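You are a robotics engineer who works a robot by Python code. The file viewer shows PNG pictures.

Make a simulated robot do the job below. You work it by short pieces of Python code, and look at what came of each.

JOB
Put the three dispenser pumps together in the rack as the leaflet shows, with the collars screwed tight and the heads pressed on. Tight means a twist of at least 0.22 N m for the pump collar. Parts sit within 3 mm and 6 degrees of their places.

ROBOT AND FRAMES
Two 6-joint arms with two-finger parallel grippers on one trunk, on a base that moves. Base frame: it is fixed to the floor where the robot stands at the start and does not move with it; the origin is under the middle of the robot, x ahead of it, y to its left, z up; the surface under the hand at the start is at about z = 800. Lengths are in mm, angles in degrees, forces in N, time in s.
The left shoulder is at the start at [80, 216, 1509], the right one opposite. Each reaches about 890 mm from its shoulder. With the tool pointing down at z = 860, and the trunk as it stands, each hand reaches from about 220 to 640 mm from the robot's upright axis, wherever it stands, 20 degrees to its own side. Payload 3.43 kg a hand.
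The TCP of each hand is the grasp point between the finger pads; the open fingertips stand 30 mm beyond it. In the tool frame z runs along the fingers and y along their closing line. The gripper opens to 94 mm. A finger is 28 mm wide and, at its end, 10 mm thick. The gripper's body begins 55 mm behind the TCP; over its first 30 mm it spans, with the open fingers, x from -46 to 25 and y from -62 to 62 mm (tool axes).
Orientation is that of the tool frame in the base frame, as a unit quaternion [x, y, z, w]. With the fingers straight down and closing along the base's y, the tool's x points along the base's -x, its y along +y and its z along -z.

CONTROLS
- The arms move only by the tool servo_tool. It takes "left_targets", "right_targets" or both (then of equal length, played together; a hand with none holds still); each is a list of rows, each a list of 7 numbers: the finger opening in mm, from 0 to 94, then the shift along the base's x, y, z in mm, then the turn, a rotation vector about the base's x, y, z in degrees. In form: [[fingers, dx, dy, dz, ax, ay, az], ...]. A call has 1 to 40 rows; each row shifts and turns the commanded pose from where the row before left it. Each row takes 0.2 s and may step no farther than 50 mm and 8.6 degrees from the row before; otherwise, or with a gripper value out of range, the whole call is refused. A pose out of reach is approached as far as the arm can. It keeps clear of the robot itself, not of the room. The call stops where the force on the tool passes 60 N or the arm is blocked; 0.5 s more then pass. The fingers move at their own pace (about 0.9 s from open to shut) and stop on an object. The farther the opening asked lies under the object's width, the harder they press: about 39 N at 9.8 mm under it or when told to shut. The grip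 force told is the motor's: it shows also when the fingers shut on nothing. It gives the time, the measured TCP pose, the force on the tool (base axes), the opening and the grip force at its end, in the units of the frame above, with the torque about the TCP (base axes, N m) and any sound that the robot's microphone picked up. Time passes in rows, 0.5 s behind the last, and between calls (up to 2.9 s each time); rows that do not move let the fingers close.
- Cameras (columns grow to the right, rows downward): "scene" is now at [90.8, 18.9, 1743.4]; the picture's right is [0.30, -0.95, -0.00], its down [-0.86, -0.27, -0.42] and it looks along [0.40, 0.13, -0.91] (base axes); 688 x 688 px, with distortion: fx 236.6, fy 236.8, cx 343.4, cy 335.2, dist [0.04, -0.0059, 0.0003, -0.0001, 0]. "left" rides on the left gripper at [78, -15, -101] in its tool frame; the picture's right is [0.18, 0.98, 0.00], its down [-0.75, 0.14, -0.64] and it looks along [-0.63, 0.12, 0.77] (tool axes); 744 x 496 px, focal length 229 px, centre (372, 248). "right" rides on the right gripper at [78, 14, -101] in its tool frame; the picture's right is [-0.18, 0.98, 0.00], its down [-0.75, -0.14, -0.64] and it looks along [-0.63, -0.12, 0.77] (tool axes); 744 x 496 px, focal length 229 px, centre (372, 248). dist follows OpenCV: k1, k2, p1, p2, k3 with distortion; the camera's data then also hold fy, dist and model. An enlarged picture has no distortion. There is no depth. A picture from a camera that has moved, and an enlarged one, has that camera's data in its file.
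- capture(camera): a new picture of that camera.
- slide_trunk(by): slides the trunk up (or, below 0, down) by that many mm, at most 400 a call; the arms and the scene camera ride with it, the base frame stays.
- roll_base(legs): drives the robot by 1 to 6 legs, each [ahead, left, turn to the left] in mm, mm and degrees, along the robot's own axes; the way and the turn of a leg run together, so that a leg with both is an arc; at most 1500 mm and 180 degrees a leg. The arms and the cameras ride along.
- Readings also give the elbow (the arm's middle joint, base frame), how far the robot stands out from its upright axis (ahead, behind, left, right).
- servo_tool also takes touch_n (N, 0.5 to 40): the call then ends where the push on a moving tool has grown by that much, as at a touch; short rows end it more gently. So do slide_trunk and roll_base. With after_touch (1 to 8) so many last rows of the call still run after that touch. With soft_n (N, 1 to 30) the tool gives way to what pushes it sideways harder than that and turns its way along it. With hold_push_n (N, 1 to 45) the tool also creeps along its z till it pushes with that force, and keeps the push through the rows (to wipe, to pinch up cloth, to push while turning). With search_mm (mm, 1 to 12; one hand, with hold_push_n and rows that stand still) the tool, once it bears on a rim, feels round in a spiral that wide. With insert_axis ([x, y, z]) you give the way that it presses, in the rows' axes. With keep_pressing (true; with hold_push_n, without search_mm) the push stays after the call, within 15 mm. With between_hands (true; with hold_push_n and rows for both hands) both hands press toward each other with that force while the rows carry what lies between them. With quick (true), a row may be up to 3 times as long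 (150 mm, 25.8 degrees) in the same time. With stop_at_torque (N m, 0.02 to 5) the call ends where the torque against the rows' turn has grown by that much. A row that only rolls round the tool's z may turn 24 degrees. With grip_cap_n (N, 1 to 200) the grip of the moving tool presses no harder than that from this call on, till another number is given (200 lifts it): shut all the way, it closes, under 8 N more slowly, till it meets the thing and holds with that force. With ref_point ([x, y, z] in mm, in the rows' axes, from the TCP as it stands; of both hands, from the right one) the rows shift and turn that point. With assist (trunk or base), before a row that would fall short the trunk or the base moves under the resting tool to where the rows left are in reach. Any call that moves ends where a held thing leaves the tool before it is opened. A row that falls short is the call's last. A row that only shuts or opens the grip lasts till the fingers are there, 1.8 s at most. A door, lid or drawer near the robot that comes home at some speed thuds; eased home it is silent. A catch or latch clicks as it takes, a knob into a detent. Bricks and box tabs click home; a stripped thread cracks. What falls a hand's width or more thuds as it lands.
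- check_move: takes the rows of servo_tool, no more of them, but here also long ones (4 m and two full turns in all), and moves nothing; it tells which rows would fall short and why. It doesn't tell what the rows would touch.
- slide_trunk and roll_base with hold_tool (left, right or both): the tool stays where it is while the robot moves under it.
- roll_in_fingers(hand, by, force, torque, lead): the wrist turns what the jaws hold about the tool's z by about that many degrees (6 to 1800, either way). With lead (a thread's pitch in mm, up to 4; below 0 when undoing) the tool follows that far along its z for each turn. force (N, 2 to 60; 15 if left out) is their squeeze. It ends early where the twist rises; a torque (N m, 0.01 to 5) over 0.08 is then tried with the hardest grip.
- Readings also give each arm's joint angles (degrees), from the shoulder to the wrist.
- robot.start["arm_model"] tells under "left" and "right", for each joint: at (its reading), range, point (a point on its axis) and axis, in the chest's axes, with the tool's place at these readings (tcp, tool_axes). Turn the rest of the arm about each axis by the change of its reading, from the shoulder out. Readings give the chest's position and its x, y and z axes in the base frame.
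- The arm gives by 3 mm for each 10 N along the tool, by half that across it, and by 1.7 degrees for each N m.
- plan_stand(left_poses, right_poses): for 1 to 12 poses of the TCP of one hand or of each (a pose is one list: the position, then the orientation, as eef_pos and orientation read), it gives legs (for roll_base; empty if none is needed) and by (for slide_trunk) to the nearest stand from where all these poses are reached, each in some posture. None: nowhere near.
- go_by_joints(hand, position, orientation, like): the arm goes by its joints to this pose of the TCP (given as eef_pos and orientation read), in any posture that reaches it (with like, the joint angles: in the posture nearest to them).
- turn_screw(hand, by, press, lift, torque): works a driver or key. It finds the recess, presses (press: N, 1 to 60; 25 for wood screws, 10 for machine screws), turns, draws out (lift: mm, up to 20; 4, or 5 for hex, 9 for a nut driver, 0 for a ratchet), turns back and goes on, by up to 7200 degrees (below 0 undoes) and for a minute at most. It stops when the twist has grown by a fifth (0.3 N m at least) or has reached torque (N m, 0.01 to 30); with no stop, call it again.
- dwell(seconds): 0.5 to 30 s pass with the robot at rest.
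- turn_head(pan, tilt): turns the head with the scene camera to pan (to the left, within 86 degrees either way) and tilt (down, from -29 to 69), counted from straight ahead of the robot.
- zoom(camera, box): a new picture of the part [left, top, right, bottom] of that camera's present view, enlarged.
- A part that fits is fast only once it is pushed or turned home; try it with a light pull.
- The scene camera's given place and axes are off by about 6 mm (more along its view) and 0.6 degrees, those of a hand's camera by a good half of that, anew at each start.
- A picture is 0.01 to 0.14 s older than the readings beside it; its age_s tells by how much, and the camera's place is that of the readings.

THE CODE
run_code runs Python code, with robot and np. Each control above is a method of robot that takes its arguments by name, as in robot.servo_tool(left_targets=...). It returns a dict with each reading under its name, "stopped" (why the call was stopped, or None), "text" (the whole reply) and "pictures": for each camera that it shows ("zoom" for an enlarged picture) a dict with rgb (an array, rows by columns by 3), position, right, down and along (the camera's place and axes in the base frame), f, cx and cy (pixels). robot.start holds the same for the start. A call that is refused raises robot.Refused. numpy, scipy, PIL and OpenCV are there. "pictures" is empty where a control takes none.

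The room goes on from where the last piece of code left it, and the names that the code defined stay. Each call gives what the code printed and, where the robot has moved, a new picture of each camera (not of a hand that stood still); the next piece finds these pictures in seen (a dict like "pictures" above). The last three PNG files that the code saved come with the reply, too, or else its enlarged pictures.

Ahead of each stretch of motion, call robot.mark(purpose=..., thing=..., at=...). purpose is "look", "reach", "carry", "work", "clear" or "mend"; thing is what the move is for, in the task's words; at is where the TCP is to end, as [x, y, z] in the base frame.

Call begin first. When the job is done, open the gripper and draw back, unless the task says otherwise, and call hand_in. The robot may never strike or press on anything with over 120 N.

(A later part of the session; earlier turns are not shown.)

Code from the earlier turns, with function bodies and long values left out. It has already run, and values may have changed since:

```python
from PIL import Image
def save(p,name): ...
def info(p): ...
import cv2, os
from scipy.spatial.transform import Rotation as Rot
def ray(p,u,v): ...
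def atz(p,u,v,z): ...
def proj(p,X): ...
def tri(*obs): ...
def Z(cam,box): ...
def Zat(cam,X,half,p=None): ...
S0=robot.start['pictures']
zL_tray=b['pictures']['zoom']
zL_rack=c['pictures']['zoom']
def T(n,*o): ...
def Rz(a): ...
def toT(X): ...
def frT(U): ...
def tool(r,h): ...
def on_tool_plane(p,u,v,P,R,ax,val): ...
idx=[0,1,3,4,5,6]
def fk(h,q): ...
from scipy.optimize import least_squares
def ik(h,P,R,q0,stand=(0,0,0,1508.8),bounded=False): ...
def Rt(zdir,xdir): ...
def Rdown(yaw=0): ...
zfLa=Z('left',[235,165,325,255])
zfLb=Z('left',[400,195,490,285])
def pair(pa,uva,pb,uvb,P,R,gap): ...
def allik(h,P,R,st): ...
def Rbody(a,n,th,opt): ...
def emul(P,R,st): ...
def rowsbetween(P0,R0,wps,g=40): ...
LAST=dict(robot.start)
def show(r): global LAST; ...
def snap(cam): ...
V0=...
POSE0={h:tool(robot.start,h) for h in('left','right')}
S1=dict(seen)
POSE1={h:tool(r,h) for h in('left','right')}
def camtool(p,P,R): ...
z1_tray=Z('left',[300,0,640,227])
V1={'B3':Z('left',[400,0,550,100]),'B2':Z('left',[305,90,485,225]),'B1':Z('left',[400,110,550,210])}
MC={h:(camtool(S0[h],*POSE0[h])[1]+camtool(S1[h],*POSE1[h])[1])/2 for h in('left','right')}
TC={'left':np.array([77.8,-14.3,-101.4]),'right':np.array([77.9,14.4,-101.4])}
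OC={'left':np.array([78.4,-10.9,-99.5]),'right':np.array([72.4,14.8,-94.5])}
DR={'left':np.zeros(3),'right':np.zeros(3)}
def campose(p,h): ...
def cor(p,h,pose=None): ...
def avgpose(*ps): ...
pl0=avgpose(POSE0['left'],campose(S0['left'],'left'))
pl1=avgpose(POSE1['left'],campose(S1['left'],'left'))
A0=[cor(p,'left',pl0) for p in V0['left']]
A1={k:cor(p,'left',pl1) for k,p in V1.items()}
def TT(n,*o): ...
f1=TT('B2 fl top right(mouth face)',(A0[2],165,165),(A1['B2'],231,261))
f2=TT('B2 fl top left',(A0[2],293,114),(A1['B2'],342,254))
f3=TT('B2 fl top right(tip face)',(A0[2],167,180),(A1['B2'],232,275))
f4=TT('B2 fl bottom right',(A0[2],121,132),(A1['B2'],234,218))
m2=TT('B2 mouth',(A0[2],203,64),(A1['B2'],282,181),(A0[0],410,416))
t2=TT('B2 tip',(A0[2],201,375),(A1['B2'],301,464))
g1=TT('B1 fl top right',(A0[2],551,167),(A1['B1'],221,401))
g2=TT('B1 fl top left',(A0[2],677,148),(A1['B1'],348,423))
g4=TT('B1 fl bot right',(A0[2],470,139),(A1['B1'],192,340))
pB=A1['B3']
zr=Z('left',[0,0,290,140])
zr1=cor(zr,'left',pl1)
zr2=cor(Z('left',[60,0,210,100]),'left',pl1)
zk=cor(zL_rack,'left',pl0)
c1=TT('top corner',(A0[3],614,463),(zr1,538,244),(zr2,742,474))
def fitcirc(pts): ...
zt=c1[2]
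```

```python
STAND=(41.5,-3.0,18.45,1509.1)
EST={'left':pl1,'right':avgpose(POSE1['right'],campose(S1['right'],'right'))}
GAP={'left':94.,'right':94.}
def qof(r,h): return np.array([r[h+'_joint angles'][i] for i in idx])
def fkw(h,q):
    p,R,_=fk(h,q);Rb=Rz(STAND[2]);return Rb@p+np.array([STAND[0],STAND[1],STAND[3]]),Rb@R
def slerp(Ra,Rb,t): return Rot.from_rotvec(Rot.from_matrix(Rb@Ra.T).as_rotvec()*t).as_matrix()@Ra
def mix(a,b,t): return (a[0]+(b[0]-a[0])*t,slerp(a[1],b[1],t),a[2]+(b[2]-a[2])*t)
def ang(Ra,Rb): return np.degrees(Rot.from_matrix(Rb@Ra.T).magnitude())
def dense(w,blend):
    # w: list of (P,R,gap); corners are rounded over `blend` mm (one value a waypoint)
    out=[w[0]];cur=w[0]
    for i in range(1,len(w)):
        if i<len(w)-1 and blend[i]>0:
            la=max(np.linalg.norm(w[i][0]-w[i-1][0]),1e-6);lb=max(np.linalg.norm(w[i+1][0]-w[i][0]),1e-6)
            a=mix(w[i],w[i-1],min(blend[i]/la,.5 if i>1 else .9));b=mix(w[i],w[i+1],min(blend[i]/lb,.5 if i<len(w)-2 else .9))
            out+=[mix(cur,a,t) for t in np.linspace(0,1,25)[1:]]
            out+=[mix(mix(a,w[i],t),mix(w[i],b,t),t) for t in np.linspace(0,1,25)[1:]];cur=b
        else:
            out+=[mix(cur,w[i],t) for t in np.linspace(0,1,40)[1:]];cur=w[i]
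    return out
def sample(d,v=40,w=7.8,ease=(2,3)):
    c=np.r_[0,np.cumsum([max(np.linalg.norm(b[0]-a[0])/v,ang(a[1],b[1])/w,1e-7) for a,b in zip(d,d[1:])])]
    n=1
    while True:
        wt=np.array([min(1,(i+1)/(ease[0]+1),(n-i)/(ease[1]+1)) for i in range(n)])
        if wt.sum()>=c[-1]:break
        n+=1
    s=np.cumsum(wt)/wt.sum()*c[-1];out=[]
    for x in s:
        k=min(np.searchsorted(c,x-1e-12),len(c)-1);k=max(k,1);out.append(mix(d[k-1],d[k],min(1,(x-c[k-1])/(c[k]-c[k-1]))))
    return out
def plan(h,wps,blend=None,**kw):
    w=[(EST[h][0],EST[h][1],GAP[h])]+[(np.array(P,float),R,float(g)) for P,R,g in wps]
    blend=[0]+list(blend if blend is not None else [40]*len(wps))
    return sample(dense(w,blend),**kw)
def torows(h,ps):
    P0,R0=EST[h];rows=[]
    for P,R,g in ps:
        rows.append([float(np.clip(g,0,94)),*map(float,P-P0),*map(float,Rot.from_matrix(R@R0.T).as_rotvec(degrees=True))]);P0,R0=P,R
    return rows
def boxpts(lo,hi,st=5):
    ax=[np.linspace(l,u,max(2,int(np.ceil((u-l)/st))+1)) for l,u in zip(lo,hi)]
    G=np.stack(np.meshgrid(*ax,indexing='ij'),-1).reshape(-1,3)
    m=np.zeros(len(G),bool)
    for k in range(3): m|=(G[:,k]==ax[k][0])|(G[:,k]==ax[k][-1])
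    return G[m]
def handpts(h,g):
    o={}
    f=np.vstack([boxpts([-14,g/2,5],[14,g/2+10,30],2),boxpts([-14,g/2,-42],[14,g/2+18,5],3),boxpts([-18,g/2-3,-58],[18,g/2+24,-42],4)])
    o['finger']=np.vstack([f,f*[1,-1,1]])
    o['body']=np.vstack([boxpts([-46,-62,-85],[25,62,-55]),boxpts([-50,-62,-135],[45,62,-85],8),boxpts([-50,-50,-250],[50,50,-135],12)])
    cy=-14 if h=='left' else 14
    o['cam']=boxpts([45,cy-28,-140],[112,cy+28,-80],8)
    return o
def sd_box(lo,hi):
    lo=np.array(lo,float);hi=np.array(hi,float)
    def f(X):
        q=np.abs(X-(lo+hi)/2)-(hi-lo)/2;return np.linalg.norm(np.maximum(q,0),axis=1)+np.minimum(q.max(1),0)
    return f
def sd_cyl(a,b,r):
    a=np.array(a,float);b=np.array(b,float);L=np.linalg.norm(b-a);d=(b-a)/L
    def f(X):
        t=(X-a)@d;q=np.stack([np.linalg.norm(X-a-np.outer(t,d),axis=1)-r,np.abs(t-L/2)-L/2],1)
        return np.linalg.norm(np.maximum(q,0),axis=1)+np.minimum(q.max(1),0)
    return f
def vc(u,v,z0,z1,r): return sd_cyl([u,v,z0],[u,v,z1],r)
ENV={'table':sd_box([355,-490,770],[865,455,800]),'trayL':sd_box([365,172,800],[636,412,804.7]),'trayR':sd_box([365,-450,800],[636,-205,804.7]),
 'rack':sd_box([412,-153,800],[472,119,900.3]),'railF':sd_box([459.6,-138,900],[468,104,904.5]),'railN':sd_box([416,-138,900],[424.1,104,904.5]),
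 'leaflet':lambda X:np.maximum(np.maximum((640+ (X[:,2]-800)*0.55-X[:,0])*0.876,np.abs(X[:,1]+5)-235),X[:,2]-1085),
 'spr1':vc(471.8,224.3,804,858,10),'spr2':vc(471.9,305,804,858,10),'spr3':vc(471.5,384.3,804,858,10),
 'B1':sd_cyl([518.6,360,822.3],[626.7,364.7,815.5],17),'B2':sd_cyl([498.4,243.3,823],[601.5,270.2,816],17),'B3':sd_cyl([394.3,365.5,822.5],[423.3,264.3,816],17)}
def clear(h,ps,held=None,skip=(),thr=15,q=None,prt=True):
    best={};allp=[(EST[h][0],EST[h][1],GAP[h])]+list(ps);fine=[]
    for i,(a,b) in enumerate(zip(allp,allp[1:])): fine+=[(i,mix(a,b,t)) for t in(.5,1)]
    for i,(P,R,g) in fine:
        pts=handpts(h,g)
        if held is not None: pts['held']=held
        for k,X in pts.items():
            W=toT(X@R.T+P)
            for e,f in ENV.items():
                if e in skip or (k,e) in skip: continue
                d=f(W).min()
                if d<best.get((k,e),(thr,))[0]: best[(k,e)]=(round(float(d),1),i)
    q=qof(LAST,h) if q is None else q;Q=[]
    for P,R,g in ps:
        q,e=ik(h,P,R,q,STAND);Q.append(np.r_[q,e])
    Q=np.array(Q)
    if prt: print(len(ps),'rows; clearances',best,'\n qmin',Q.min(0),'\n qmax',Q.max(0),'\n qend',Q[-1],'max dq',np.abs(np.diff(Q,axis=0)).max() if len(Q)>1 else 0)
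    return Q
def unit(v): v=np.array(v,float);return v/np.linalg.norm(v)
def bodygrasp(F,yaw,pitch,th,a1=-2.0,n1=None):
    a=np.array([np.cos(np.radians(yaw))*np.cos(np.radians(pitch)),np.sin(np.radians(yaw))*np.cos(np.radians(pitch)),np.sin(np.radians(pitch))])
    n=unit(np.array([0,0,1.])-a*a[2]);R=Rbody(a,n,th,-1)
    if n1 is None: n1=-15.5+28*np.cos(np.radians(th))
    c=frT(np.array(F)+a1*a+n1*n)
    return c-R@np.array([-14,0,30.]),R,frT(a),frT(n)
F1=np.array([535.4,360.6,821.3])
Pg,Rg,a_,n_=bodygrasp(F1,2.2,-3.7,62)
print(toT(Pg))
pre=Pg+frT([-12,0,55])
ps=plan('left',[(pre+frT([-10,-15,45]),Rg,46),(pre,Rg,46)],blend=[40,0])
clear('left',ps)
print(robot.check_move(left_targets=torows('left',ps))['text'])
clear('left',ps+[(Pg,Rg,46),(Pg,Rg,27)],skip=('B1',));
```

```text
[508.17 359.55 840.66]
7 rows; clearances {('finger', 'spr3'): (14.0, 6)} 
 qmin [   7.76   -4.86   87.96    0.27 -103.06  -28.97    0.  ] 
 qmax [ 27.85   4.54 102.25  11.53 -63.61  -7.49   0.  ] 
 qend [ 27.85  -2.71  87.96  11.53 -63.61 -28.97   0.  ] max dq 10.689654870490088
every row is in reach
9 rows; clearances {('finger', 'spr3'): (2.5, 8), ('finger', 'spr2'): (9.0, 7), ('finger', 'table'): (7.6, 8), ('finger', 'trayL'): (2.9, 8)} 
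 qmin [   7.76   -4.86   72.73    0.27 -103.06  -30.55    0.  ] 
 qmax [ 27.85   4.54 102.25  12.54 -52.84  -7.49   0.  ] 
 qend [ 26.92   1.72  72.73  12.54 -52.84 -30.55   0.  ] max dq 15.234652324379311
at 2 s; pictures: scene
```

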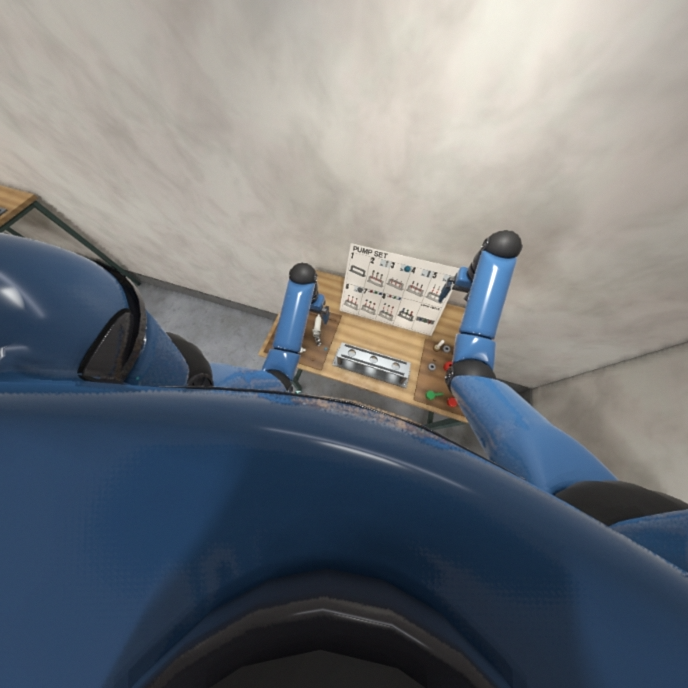

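```python
LOG=[];BIAS={'left':None,'right':None}
def update(h,r,pred,trust=True):
    e=tool(r,h);obs=[e]
    if h in r['pictures']: obs.append(campose(r['pictures'][h],h))
    m=avgpose(*obs);f=fkw(h,qof(r,h))
    rv=lambda R:Rot.from_matrix(R@pred[1].T).as_rotvec(degrees=True)
    print(h,'eef-pred',toT(e[0]-pred[0]),toT(rv(e[1])),*(['cam-pred',toT(obs[1][0]-pred[0]),toT(rv(obs[1][1]))] if len(obs)>1 else []),'fk-pred',toT(f[0]-pred[0]),toT(rv(f[1])))
    LOG.append((h,pred,obs,f,qof(r,h)))
    k=(0.5 if len(obs)>1 else 0.35) if trust and r['stopped'] is None and np.linalg.norm(m[0]-pred[0])<3 else 1.
    EST[h]=(pred[0]+k*(m[0]-pred[0]),slerp(pred[1],m[1],k))
def brief(r,hs):
    global LAST
    LAST=r
    for h in hs: print(h,'T',toT(EST[h][0]),'gap',r[h+'_finger_gap'],'grip',r[h+'_grip_force'],'F(T)',toT(r[h+'_ft_force']),'M(T)',toT(r[h+'_torque']),'q',qof(r,h))
    ex=[l for l in r['text'].split('\n') if not any(l.startswith(k) for k in('left_','right_','time_s','trunk','robot x','stands','chest','head pan'))]
    print('stopped:',r['stopped'],'t',r['time_s'],'chest z',r['chest position'][2],ex)
def run(h,ps,trust=True,**kw):
    r=robot.servo_tool(**{h+'_targets':torows(h,ps)},**kw)
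    GAP[h]=ps[-1][2];update(h,r,ps[-1][:2],trust);brief(r,[h]);return r
def mark(purpose,thing,P): robot.mark(purpose=purpose,thing=thing,at=[round(float(v),1) for v in P])
def ZC(h,X,half=62):
    # enlarged, corrected picture round the table-frame point X
    p=cor(dict(S1[h]),h,EST[h]);u,v=proj(p,frT(X));hy=half*2/3
    u=min(max(u,half),744-half);v=min(max(v,hy),496-hy)
    return cor(Z(h,[u-half,v-hy,u+half,v+hy]),h,EST[h])
Pg,Rg,a_,n_=bodygrasp(F1,2.2,-3.7,64)
pre=Pg+frT([-8,0,45])
ps=plan('left',[(pre+frT([-8,-12,50]),Rg,46),(pre,Rg,46)],blend=[40,0],v=35)
clear('left',ps)
mark('reach','pump body',Pg)
r=run('left',ps)
pa=ZC('left',F1+[0,0,20],110)
```

```text
8 rows; clearances {('finger', 'spr3'): (13.5, 7)} 
 qmin [   7.51   -3.11   84.63    0.2  -103.62  -27.89    0.  ] 
 qmax [ 27.01   4.97 101.    10.28 -63.76  -7.28   0.  ] 
 qend [ 27.01  -0.85  84.63  10.28 -63.76 -27.89   0.  ] max dq 8.65223951200494
left eef-pred [ 1.27 -0.17 -2.05] [-0.3   0.06  0.11] fk-pred [ 0.16 -0.12 -0.6 ] [-0.15  0.18  0.05]
left T [501.32 359.52 884.94] gap 45.8 grip 0.1 F(T) [-0.16  0.47 -0.5 ] M(T) [0.01 0.03 0.01] q [ 27.   -0.7  84.4  10.3 -63.9 -27.8]
stopped: None t 4.1 chest z 1507.9 ["left joints allow a turn about the tool's z of: [140.0, -200.0]"]
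at 4 s; pictures: scene, left, 052_zoom.png
```

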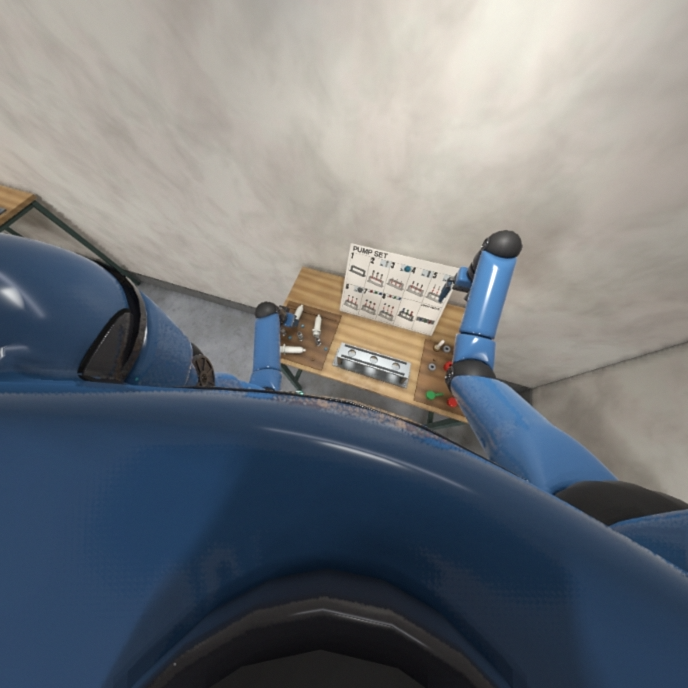

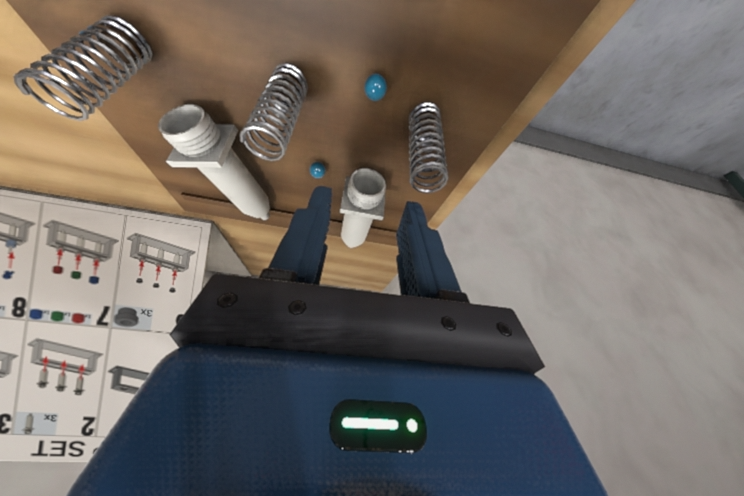

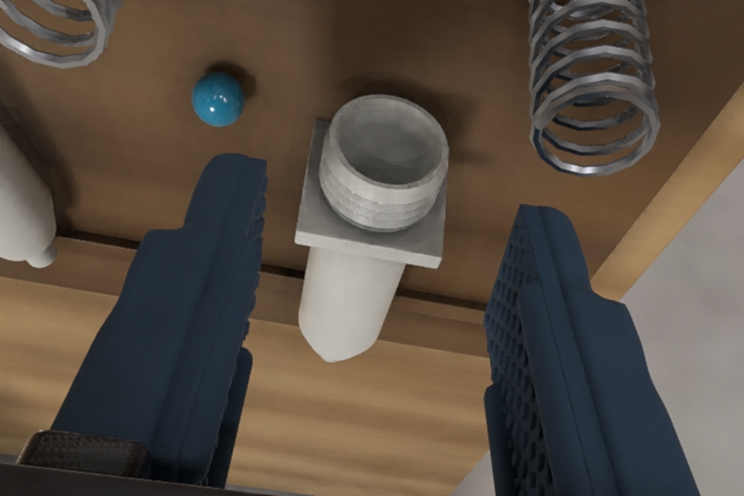

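```python
def overlay(p,curves,name,pts=()):
    im=np.ascontiguousarray(np.asarray(p['rgb']).astype('uint8')).copy()
    for c in curves:
        uv=np.atleast_2d(proj(p,frT(c)));cv2.polylines(im,[np.round(uv*16).astype(np.int32)],False,(255,255,0),1,cv2.LINE_AA,4)
    for X in pts:
        u,v=proj(p,frT(X));cv2.drawMarker(im,(int(round(u)),int(round(v))),(255,0,0),cv2.MARKER_CROSS,9,1)
    Image.fromarray(im).save(name)
def circ(c,r,axis=(0,0,1)):
    a=unit(axis);e1=unit(np.cross(a,[0.3,0.9,0.1]));e2=np.cross(a,e1);t=np.linspace(0,2*np.pi,60)
    return np.array(c)+r*(np.outer(np.cos(t),e1)+np.outer(np.sin(t),e2))
P,R=EST['left']
print('fingers',pair(pa,(266,160),pa,(520,205),P,R,45.8))
# both gaps: the same corner moves by half of the change of gap
for (pa_,uva),(pb_,uvb),d in [((cor(zfLa,'left',(P,R)),(436,89)),(pa,(266,160)),24.05),((pa,(520,205)),(cor(zfLb,'left',(P,R)),(359,67)),24.05)]:
    print(pair(pa_,uva,pb_,uvb,P,R,d))
TT('B1 fl top right',(A0[2],551,167),(A1['B1'],221,401),(pa,296,230))
TT('B1 fl top left',(A0[2],677,148),(A1['B1'],348,423),(pa,443,258))
TT('B1 fl bot right',(A0[2],470,139),(A1['B1'],192,340),(pa,316,120))
TT('B1 mouth',(A0[2],600,81),(A1['B1'],294,321),(pa,388,142))
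TT('ball2',(A0[2],415,132),(A1['B1'],123,313),(pa,218,98))
TT('spr3',(A0[1],680,125),(A1['B1'],557,192),(pa,595,130))
aT=toT(a_);nT=toT(n_);lT=np.cross(nT,aT)
sq=np.array([F1+17*(i*nT+j*lT) for i,j in[(1,1),(1,-1),(-1,-1),(-1,1),(1,1)]])
overlay(pa,[sq,circ(F1-16.8*aT,12.5,aT),circ(F1+75*aT,12.5,aT),circ([471.5,384.3,858],10)],'ov.png',[[529,320.8,810.3]])
print(toT(campose(Z('left',[0,0,744,496]),'left')[0]))
```

```text
fingers (array([ 15.59, -23.17,  26.19]), array([15.41, 22.63, 26.1 ]), array([ 78.4, -10.9, -99.5]))
(array([ 12.58, -47.8 ,  32.11]), array([ 12.63, -23.75,  32.14]), array([ 78.4, -10.9, -99.5]))
(array([12.96, 23.94, 31.  ]), array([13.13, 47.99, 31.09]), array([ 78.4, -10.9, -99.5]))
B1 fl top right [535.54 342.66 839.81] [0.72, 0.34, 0.4]
B1 fl top left [535.38 376.73 839.51] [1.1, 0.15, 0.97]
B1 fl bot right [534.59 342.7  806.09] [0.83, 0.19, 0.84]
B1 mouth [518.4  359.14 824.12] [0.8, 0.12, 0.71]
ball2 [528.61 320.01 811.88] [0.79, 0.27, 0.54]
spr3 [471.6  384.74 858.57] [0.4, 0.28, 0.57]
[502.61 360.74 884.87]
at 4 s; pictures: ov.png
```

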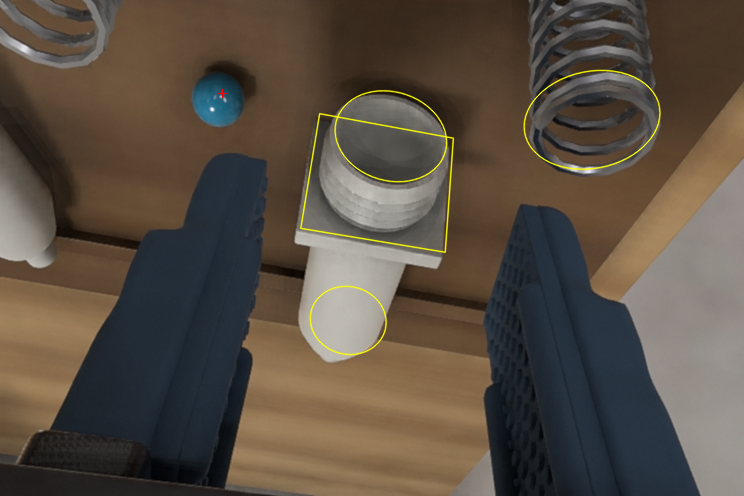

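```python
VEC={'left':np.array([-79.2,11.0,130.9]),'right':np.array([-73.2,-14.9,125.8])}
VIEWS={};OBS=[]
def addview(n,h,pose,sp=0.55,sr=0.09): VIEWS[n]=(h,pose,sp,sr)
def ob(view,p,**pts):
    for n,(u,v) in pts.items(): OBS.append((view,n,np.array([(u-p['cx'])/p['f'],(v-p['cy'])/p['f']]),1.5/p['f']+0.0005))
addview('l0','left',pl0);addview('l1','left',pl1);addview('l2','left',avgpose(EST['left'],campose(seen['left'],'left'),LOG[-1][3]))
ob('l0',A0[0],ball1=(106,191),spr1=(423,265));ob('l0',A0[1],ball3=(342,102),spr2=(269,192),spr3=(680,125))
ob('l0',A0[2],ball2=(415,132),b2a=(165,165),b2b=(293,114),b2c=(121,132),b2m=(203,64),b2t=(201,375),b1a=(551,167),b1b=(677,148),b1c=(470,139),b1m=(600,81))
ob('l0',A0[3],rc=(614,463),rb=(692,440),r1=(497,373),r2=(505,447),r3=(495,388))
ob('l1',z1_tray,ball1=(52,180));ob('l1',V1['B2'],ball2=(482,306),ball3=(652,109),spr1=(227,92),spr2=(529,157),b2a=(231,261),b2b=(342,254),b2c=(234,218),b2m=(282,181),b2t=(301,464))
ob('l1',V1['B1'],spr3=(557,192),b1a=(221,401),b1b=(348,423),b1c=(192,340),b1m=(294,321))
ob('l1',zr2,rc=(742,474),r1=(604,346),r2=(622,418),r3=(587,361));ob('l1',zr,rb=(716,250))
ob('l2',pa,b1a=(296,230),b1b=(443,258),b1c=(316,120),b1m=(388,142),ball2=(218,98),spr3=(595,130))
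PTS={}
def BA(prt=True):
    names=sorted({o[1] for o in OBS if len({x[0] for x in OBS if x[1]==o[1]})>1});vs=list(VIEWS);obs=[o for o in OBS if o[1] in names]
    X0=[]
    for n in names:
        l=[]
        for v,m,xy,s in obs:
            if m==n:
                h,pose=VIEWS[v][:2];q=cor(dict(f=1,cx=0,cy=0),h,pose);l.append((q,*xy))
        X0.append(tri(*l)[0])
    x0=np.r_[np.zeros(12+6*len(vs)),np.ravel(X0)]
    def unpack(x):
        he={}
        for k,h in enumerate(('left','right')):
            Rd=Rot.from_rotvec(x[6*k+3:6*k+6],degrees=True).as_matrix();he[h]=(np.array([0,0,30.])-Rd@VEC[h]+x[6*k:6*k+3],Rd)
        po={v:(VIEWS[v][1][0]+x[12+6*i:15+6*i],Rot.from_rotvec(x[15+6*i:18+6*i],degrees=True).as_matrix()@VIEWS[v][1][1]) for i,v in enumerate(vs)}
        return he,po,dict(zip(names,x[12+6*len(vs):].reshape(-1,3)))
    def f(x):
        he,po,X=unpack(x);res=[]
        for k in range(2): res+=list(x[6*k:6*k+3]/[.7,.4,1.2])+list(x[6*k+3:6*k+6]/.35)
        for i,v in enumerate(vs): res+=list(x[12+6*i:15+6*i]/VIEWS[v][2])+list(x[15+6*i:18+6*i]/VIEWS[v][3])
        cams={}
        for v in vs:
            h=VIEWS[v][0];P,R=po[v];cams[v]=(P+R@he[h][0],R@he[h][1]@MC[h])
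        for v,n,xy,s in obs:
            c=(X[n]-cams[v][0])@cams[v][1];res+=list((c[:2]/c[2]-xy)/s)
        return np.array(res)
    s=least_squares(f,x0,loss='soft_l1',f_scale=2);he,po,X=unpack(s.x)
    for k,h in enumerate(('left','right')): OC[h]=he[h][0];DR[h]=s.x[6*k+3:6*k+6].copy()
    PTS.update({n:toT(X[n]) for n in names})
    if prt:
        print('OC',OC,'DR',DR,'d',s.x[0:3],s.x[6:9],'rms',np.sqrt((s.fun**2).mean()))
        for i,v in enumerate(vs): print(v,toT(s.x[12+6*i:15+6*i]),toT(s.x[15+6*i:18+6*i]))
        rr=s.fun[12+6*len(vs):].reshape(-1,2);print('outliers',[(o[0],o[1],r_.round(1)) for o,r_ in zip(obs,rr) if np.abs(r_).max()>2.5])
    return po
PO=BA()
for n in PTS: print(n,PTS[n])
```

```text
OC {'left': array([  79.  ,  -11.54, -100.9 ]), 'right': array([ 73.2,  14.9, -95.8])} DR {'left': array([-0.21,  0.11, -0.05]), 'right': array([ 0.,  0., -0.])} d [0.06 0.   0.11] [-0. -0. -0.] rms 0.23903416764181393
l0 [0.01 0.01 0.05] [ 0.01 -0.01 -0.03]
l1 [-0.09  0.03  0.01] [0.   0.   0.03]
l2 [ 0.08 -0.05 -0.06] [-0.    0.01 -0.  ]
outliers []
b1a [534.26 343.21 841.38]
b1b [534.18 377.3  841.15]
b1c [533.29 343.36 807.77]
b1m [517.07 359.65 825.94]
b2a [518.87 231.89 841.07]
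b2b [510.38 264.87 840.93]
b2c [516.03 230.93 808.72]
b2m [497.15 243.7  826.76]
b2t [600.02 270.73 818.37]
ball1 [456.43 187.   812.99]
ball2 [527.33 320.71 813.52]
ball3 [458.97 351.08 814.08]
r1 [458.72 104.38 902.07]
r2 [466.99 104.21 902.04]
r3 [460.16 104.05 905.92]
rb [480.53 138.59 803.85]
rc [471.   118.85 901.14]
spr1 [470.62 224.61 860.26]
spr2 [470.51 305.08 860.17]
spr3 [470.17 384.84 860.84]
at 4 s; pictures: none, as the robot has not moved
```

```python
ENV.update({'table':sd_box([355,-490,770],[865,455,802]),'trayL':sd_box([364,172,800],[635,412,807.7]),'trayR':sd_box([365,-450,800],[636,-205,807.7]),
 'rack':sd_box([411,-152,800],[471,119,902]),'railF':sd_box([458.7,-138,900],[467,104.3,906]),'railN':sd_box([415,-138,900],[423.2,104.3,906]),
 'spr1':vc(470.6,224.6,804,861,10),'spr2':vc(470.5,305.1,804,861,10),'spr3':vc(470.2,384.8,804,861.5,10),
 'B2':sd_cyl([497.2,243.7,826],[600,270.7,818.4],17),'B3':sd_cyl([393.3,365.5,825.5],[422.3,264.3,819],17)})
EST['left']=PO['l2']
F1=(PTS['b1b']+PTS['b1c'])/2;print(F1,toT(atz(cor(V0['left'][2],'left',PO['l0']),442,406,818.4)))
Pg,Rg,a_,n_=bodygrasp(F1,1.6,-3.9,64)
ps=plan('left',[(Pg+frT([0,0,18]),Rg,42),(Pg,Rg,42)],blend=[10,0],v=16,ease=(1,2))
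clear('left',ps,skip=('B1',))
ps=ps+[(Pg,Rg,42),(Pg,Rg,19)]
r=run('left',ps)
pb=ZC('left',F1,90)
```

```text
[533.74 360.33 824.46] [625.42 365.09 818.4 ]
5 rows; clearances {('finger', 'spr3'): (4.0, 4), ('finger', 'spr2'): (11.2, 4), ('finger', 'trayL'): (3.1, 4), ('finger', 'table'): (8.8, 4)} 
 qmin [ 26.61  -0.15  73.24  10.41 -62.72 -29.81   0.  ] 
 qmax [ 26.91   2.32  82.69  11.13 -55.9  -28.13   0.  ] 
 qend [ 26.61   2.32  73.24  11.13 -55.9  -29.81   0.  ] max dq 3.177558669176065
left eef-pred [-0.2   0.08  0.29] [-0.18 -0.13  0.14] fk-pred [-1.    0.35  1.02] [-0.24  0.06  0.17]
left T [507.21 359.62 844.01] gap 25.8 grip 27.5 F(T) [ 0.03  1.04 -0.3 ] M(T) [0.   0.   0.01] q [ 26.8   2.2  73.6  11.3 -56.3 -29.8]
stopped: None t 6.3 chest z 1507.9 ["left joints allow a turn about the tool's z of: [140.0, -200.0]"]
at 6 s; pictures: scene, left, 056_zoom.png
```

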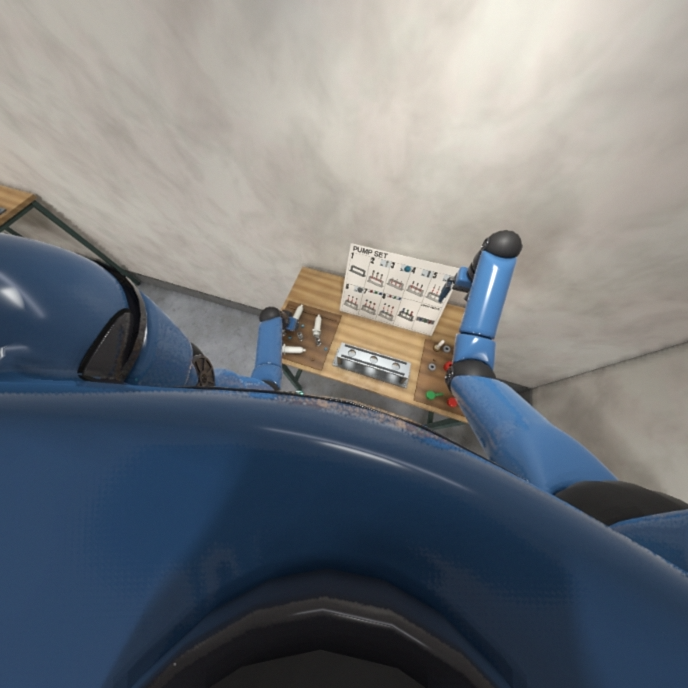

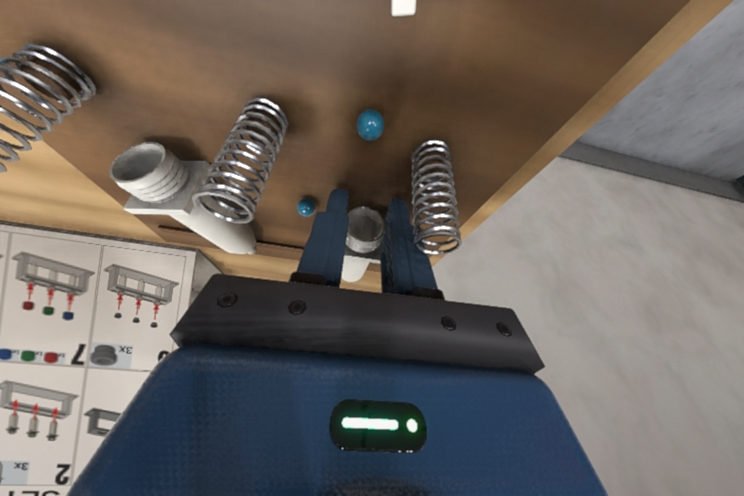

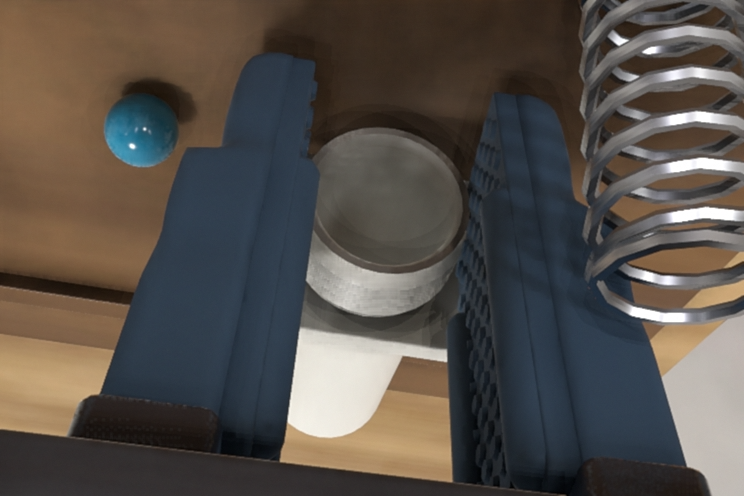

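```python
HOLE={'L':np.array([441.0,68.7,902.]),'M':np.array([440.7,-16.5,902.]),'R':np.array([440.5,-101.7,902.])}
def heldbody(F,P,R,a,n):
    Ft=R.T@(frT(F)-P);at=R.T@a;nt=R.T@n;lt=np.cross(nt,at)
    pts=np.vstack([circ(Ft+s*at,r,at)[::4] for s,r in[(-16,13),(10,13),(25,13),(40,13),(55,13),(72,13),(84,8),(91,4)]]+[np.array([Ft+s*at+17*(i*nt+j*lt) for i in(-1,0,1) for j in(-1,0,1) for s in (0,4)])])
    return dict(F=Ft,a=at,n=nt,pts=pts)
def upright(hb,Fw,nT):
    a=frT([0,0,-1]);n=frT(nT);W=np.stack([a,n,np.cross(a,n)],1);Tt=np.stack([hb['a'],hb['n'],np.cross(hb['a'],hb['n'])],1)
    R=W@Tt.T;return frT(Fw)-R@hb['F'],R
HB=heldbody(F1,*EST['left'],a_,n_)
Pu,Ru=upright(HB,HOLE['R']+[0,0,104],[0,1,0]);print(toT(Pu))
P0,R0=EST['left']
wps=[(P0+frT([4,0,90]),R0,19),(frT([470,170,1040]),slerp(R0,Ru,.62),19),(Pu+frT([0,40,14]),Ru,19),(Pu,Ru,19)]
ps=plan('left',wps,blend=[45,80,30,0],v=38)
Q=clear('left',ps,held=HB['pts'],skip=('B1',),thr=25);print(Q[::2])
print(robot.check_move(left_targets=torows('left',ps))['text'])
```

```text
[ 440.47  -84.   1033.81]
21 rows; clearances {('finger', 'table'): (15.0, 0), ('finger', 'trayL'): (9.3, 0), ('finger', 'spr2'): (21.6, 0), ('finger', 'spr3'): (6.4, 0), ('held', 'table'): (10.7, 0), ('held', 'trayL'): (5.0, 0), ('held', 'railF'): (16.8, 20), ('held', 'rack'): (13.0, 20), ('held', 'railN'): (16.1, 20)} 
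 qmin [ -17.33   -3.93   76.37    9.29 -114.16  -29.22    0.  ] 
 qmax [ 26.61   4.47 102.    62.43 -58.29 100.34   0.  ] 
 qend [-17.33  -2.87  95.62  62.27 -75.83 100.34   0.  ] max dq 9.65970305859841
[[  26.61    1.64   76.37   10.9   -58.29  -29.22    0.  ]
 [  25.89   -0.13   89.78    9.64  -70.71  -24.85    0.  ]
 [  21.93    1.03   97.12   10.02  -87.56   -8.62    0.  ]
 [  18.88    2.75   99.18   13.97  -99.36    6.93    0.  ]
 [  16.63    4.13  100.32   20.82 -108.33   23.01    0.  ]
 [  14.37    4.46  101.11   30.02 -113.47   40.37    0.  ]
 [  10.92    3.22  101.8    40.42 -113.37   58.64    0.  ]
 [   4.82    0.44  101.91   50.1  -106.53   76.13    0.  ]
 [  -3.69   -2.7   101.02   58.12  -93.97   91.01    0.  ]
 [ -13.03   -3.9    98.34   62.43  -80.57   99.58    0.  ]
 [ -17.33   -2.87   95.62   62.27  -75.83  100.34    0.  ]]
every row is in reach
at 6 s; pictures: scene
```

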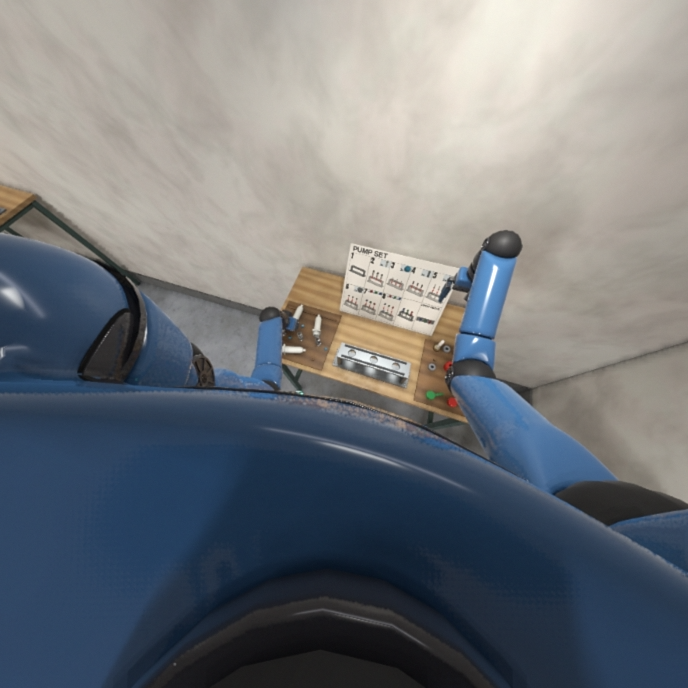

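```python
def jmid(h,A,B,qa,qb,g,ts=(.25,.5,.75),bump=0):
    qa,_=ik(h,A[0],A[1],qa,STAND);qb,_=ik(h,B[0],B[1],qb,STAND);out=[]
    for t in ts:
        P,R=fkw(h,qa+(qb-qa)*t);out.append((P+[0,0,bump*4*t*(1-t)],R,g if np.isscalar(g) else g[0]+(g[1]-g[0])*t))
    return out
A=(P0+frT([4,0,85]),R0);B=(Pu+frT([0,15,12]),Ru)
wps=[(*A,19)]+jmid('left',A,B,qof(LAST,'left'),Q[-1,:6],19,bump=35)+[(*B,19),(Pu,Ru,19)]
ps=plan('left',wps,blend=[40,80,80,80,30,0],v=38)
Q=clear('left',ps,held=HB['pts'],skip=('B1',),thr=30)
ck=robot.check_move(left_targets=torows('left',ps))['text'];print(ck)
if 'every row' in ck and Q[:,4].min()>-108:
    del ENV['B1']
    mark('carry','pump body',Pu-[0,0,98])
    r=run('left',ps)
    pc=ZC('left',HOLE['R']+[0,0,40],120)
    zs=Z('scene',[345,310,445,410])
```

```text
21 rows; clearances {('finger', 'table'): (15.2, 0), ('finger', 'trayL'): (9.5, 0), ('finger', 'spr2'): (21.7, 0), ('finger', 'spr3'): (6.5, 0), ('held', 'table'): (10.9, 0), ('held', 'trayL'): (5.2, 0), ('held', 'rack'): (13.0, 20), ('held', 'railF'): (16.5, 17), ('held', 'railN'): (16.1, 20)} 
 qmin [-17.33  -3.38  76.44  10.36 -82.25 -29.21   0.  ] 
 qmax [ 26.61   1.63 102.02  62.27 -58.35 100.4    0.  ] 
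 qend [-17.33  -2.87  95.62  62.27 -75.83 100.34   0.  ] max dq 8.665101135343594
every row is in reach
left eef-pred [-0.3   0.89 -1.51] [ 0.32  0.03 -0.02] fk-pred [-2.18  1.15  0.53] [ 0.23 -0.06 -0.12]
left T [ 440.36  -83.69 1033.28] gap 25.9 grip 23.5 F(T) [-0.57 -0.13  0.1 ] M(T) [ 0.01 -0.03  0.03] q [-17.3  -3.2  96.2  62.  -76.1 100.5]
stopped: None t 10.9 chest z 1507.9 ["left joints allow a turn about the tool's z of: [270.0, -70.0]"]
at 11 s; pictures: scene, left, 062_zoom.png, 063_zoom.png
```

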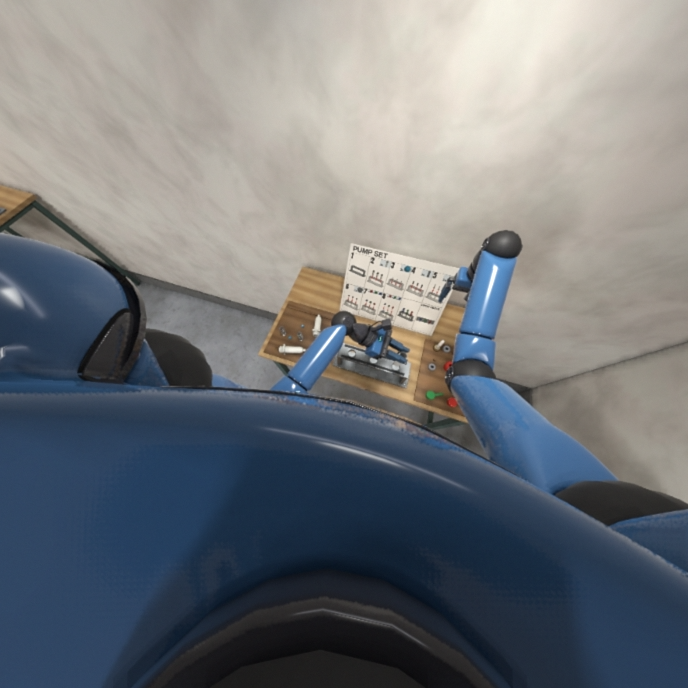

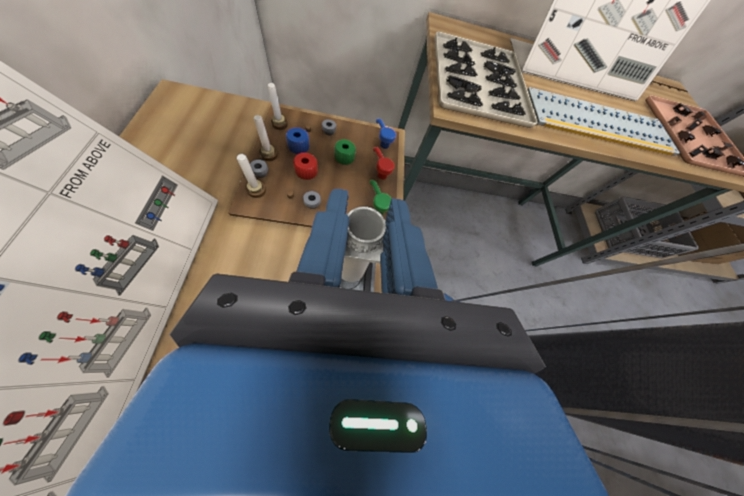

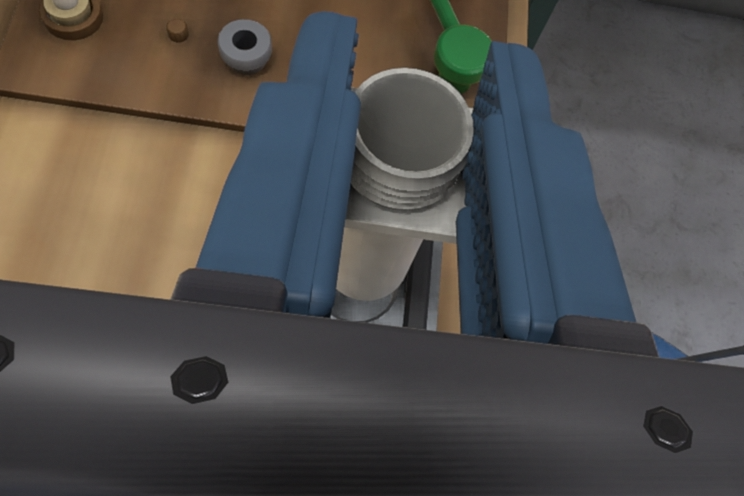

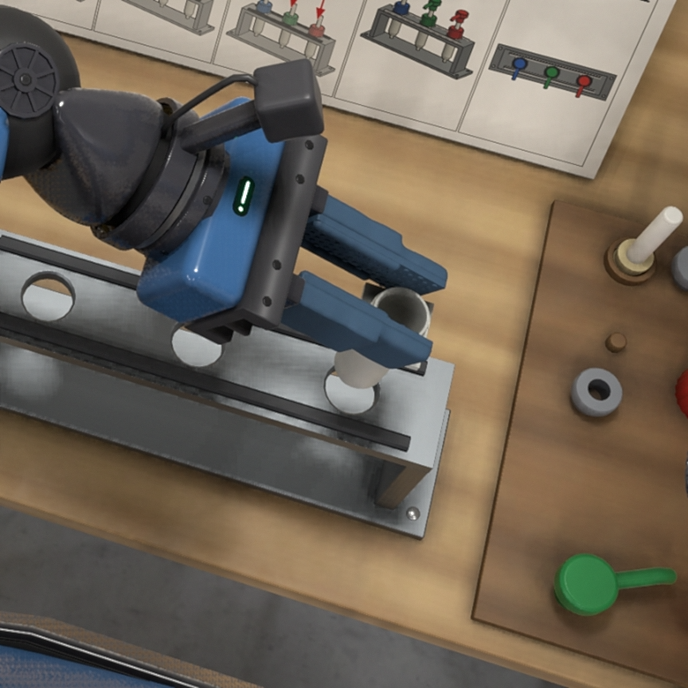

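```python
def addcam(h,p):
    c=campose(p,h);EST[h]=(EST[h][0]+.3*(c[0]-EST[h][0]),slerp(EST[h][1],c[1],.3))
addcam('left',seen['left']);pl3=EST['left'];print(toT(pl3[0]),toT(campose(seen['left'],'left')[0]))
def bodycurves(hb,P,R):
    F=toT(P+R@hb['F']);a=toT(R@hb['a']);n=toT(R@hb['n']);l=np.cross(n,a)
    return [np.array([F+17*(i*n+j*l) for i,j in[(1,1),(1,-1),(-1,-1),(-1,1),(1,1)]]),circ(F-16.8*a,12.7,a),circ(F+75*a,12.7,a)]
def rackcurves():
    return [circ(HOLE[k],15.3) for k in HOLE]+[np.array([[u,104.3,902],[u-.6,-137.5,902]]) for u in(458.8,423.2)]
pc=ZC('left',HOLE['R']+[0,0,50],75)
overlay(pc,bodycurves(HB,*EST['left'])+rackcurves(),'ov.png')
V3={'a':Z('left',[220,75,370,225]),'b':Z('left',[290,100,420,230])}
save(V3['a'],'v3a.png');save(V3['b'],'v3b.png')
```

```text
[ 440.03  -83.68 1033.03] [ 439.25  -83.67 1032.45]
at 11 s; pictures: ov.png, v3a.png, v3b.png
```

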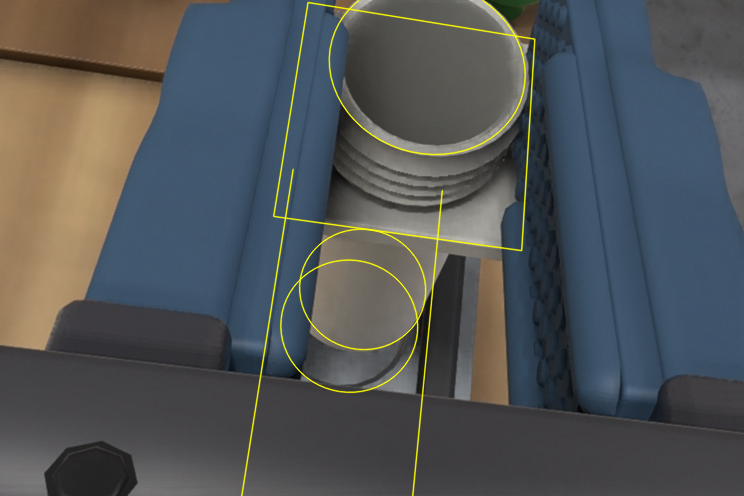

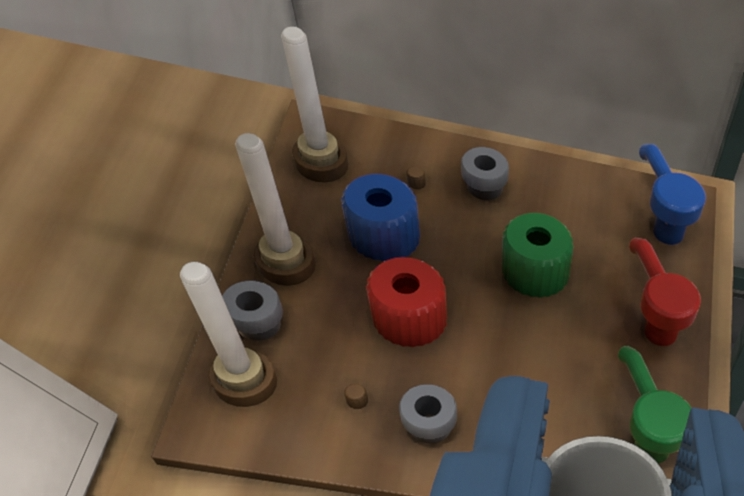

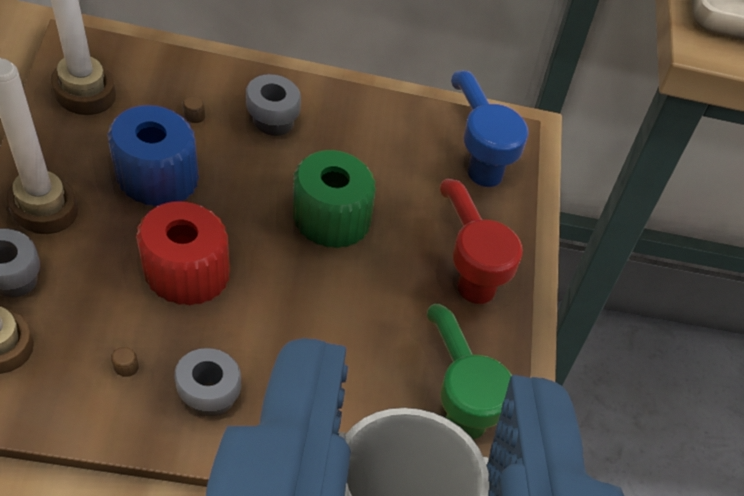

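```python
def line(h,d,g=None,v=30,ease=(1,2)):
    P,R=EST[h];return plan(h,[(P+frT(d),R,GAP[h] if g is None else g)],blend=[0],v=v,ease=ease)
Pu2,Ru=upright(HB,HOLE['R']+[0,0,4+8],[0,1,0])
ps=plan('left',[(Pu2,Ru,19)],blend=[0],v=22,ease=(1,2));clear('left',ps,thr=12)
r=run('left',ps)
if r['stopped'] is None and np.linalg.norm(r['left_ft_force'])<6:
    r=run('left',line('left',[0,0,-10],v=2.5,ease=(0,0)),touch_n=4)
print('flange',toT(EST['left'][0]+EST['left'][1]@HB['F']))
pc=ZC('left',HOLE['R']+[0,0,10],90)
zs=Z('scene',[365,335,425,395])
```

```text
6 rows; clearances {('finger', 'railF'): (10.0, 5), ('finger', 'railN'): (10.1, 5)} 
 qmin [-17.33  -2.76  75.07  62.61 -75.03  83.93   0.  ] 
 qmax [-17.32   0.42  93.6   67.34 -68.43  98.59   0.  ] 
 qend [-17.33   0.42  75.07  67.34 -68.43  83.93   0.  ] max dq 4.771067632420909
left eef-pred [-0.27  1.3  -0.71] [-0.01 -0.04 -0.24] fk-pred [-1.41  0.66  0.19] [ 0.08 -0.1  -0.17]
left T [440.37 -83.55 941.56] gap 25.9 grip 23.6 F(T) [0.03 0.09 0.  ] M(T) [ 0.05 -0.02 -0.04] q [-17.3   0.2  75.4  67.2 -68.6  83.9]
stopped: None t 12.4 chest z 1507.9 ["left joints allow a turn about the tool's z of: [250.0, -80.0]"]
left eef-pred [ 1.22 -0.35  3.44] [0.03 0.03 0.11] fk-pred [-0.74 -0.72  4.19] [ 0.06  0.   -0.14]
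left T [441.59 -83.9  935.  ] gap 25.8 grip 23.6 F(T) [0.63 0.63 0.6 ] M(T) [-0.06  0.01  0.01] q [-17.4   0.8  73.5  67.7 -68.1  82.7]
stopped: stopped in row 4 (left hand): the force on the tool changed by as much as was asked; the commanded pose now lies on the row's line, as far along as the tool got t 13.8 chest z 1507.9 ["left joints allow a turn about the tool's z of: [250.0, -90.0]", "stopped in row 4 (left hand): the force on the tool changed by as much as was asked; the commanded pose now lies on the row's line, as far along as the tool got"]
flange [ 441.62 -101.59  907.18]
at 14 s; pictures: scene, left, 070_zoom.png, 071_zoom.png
```

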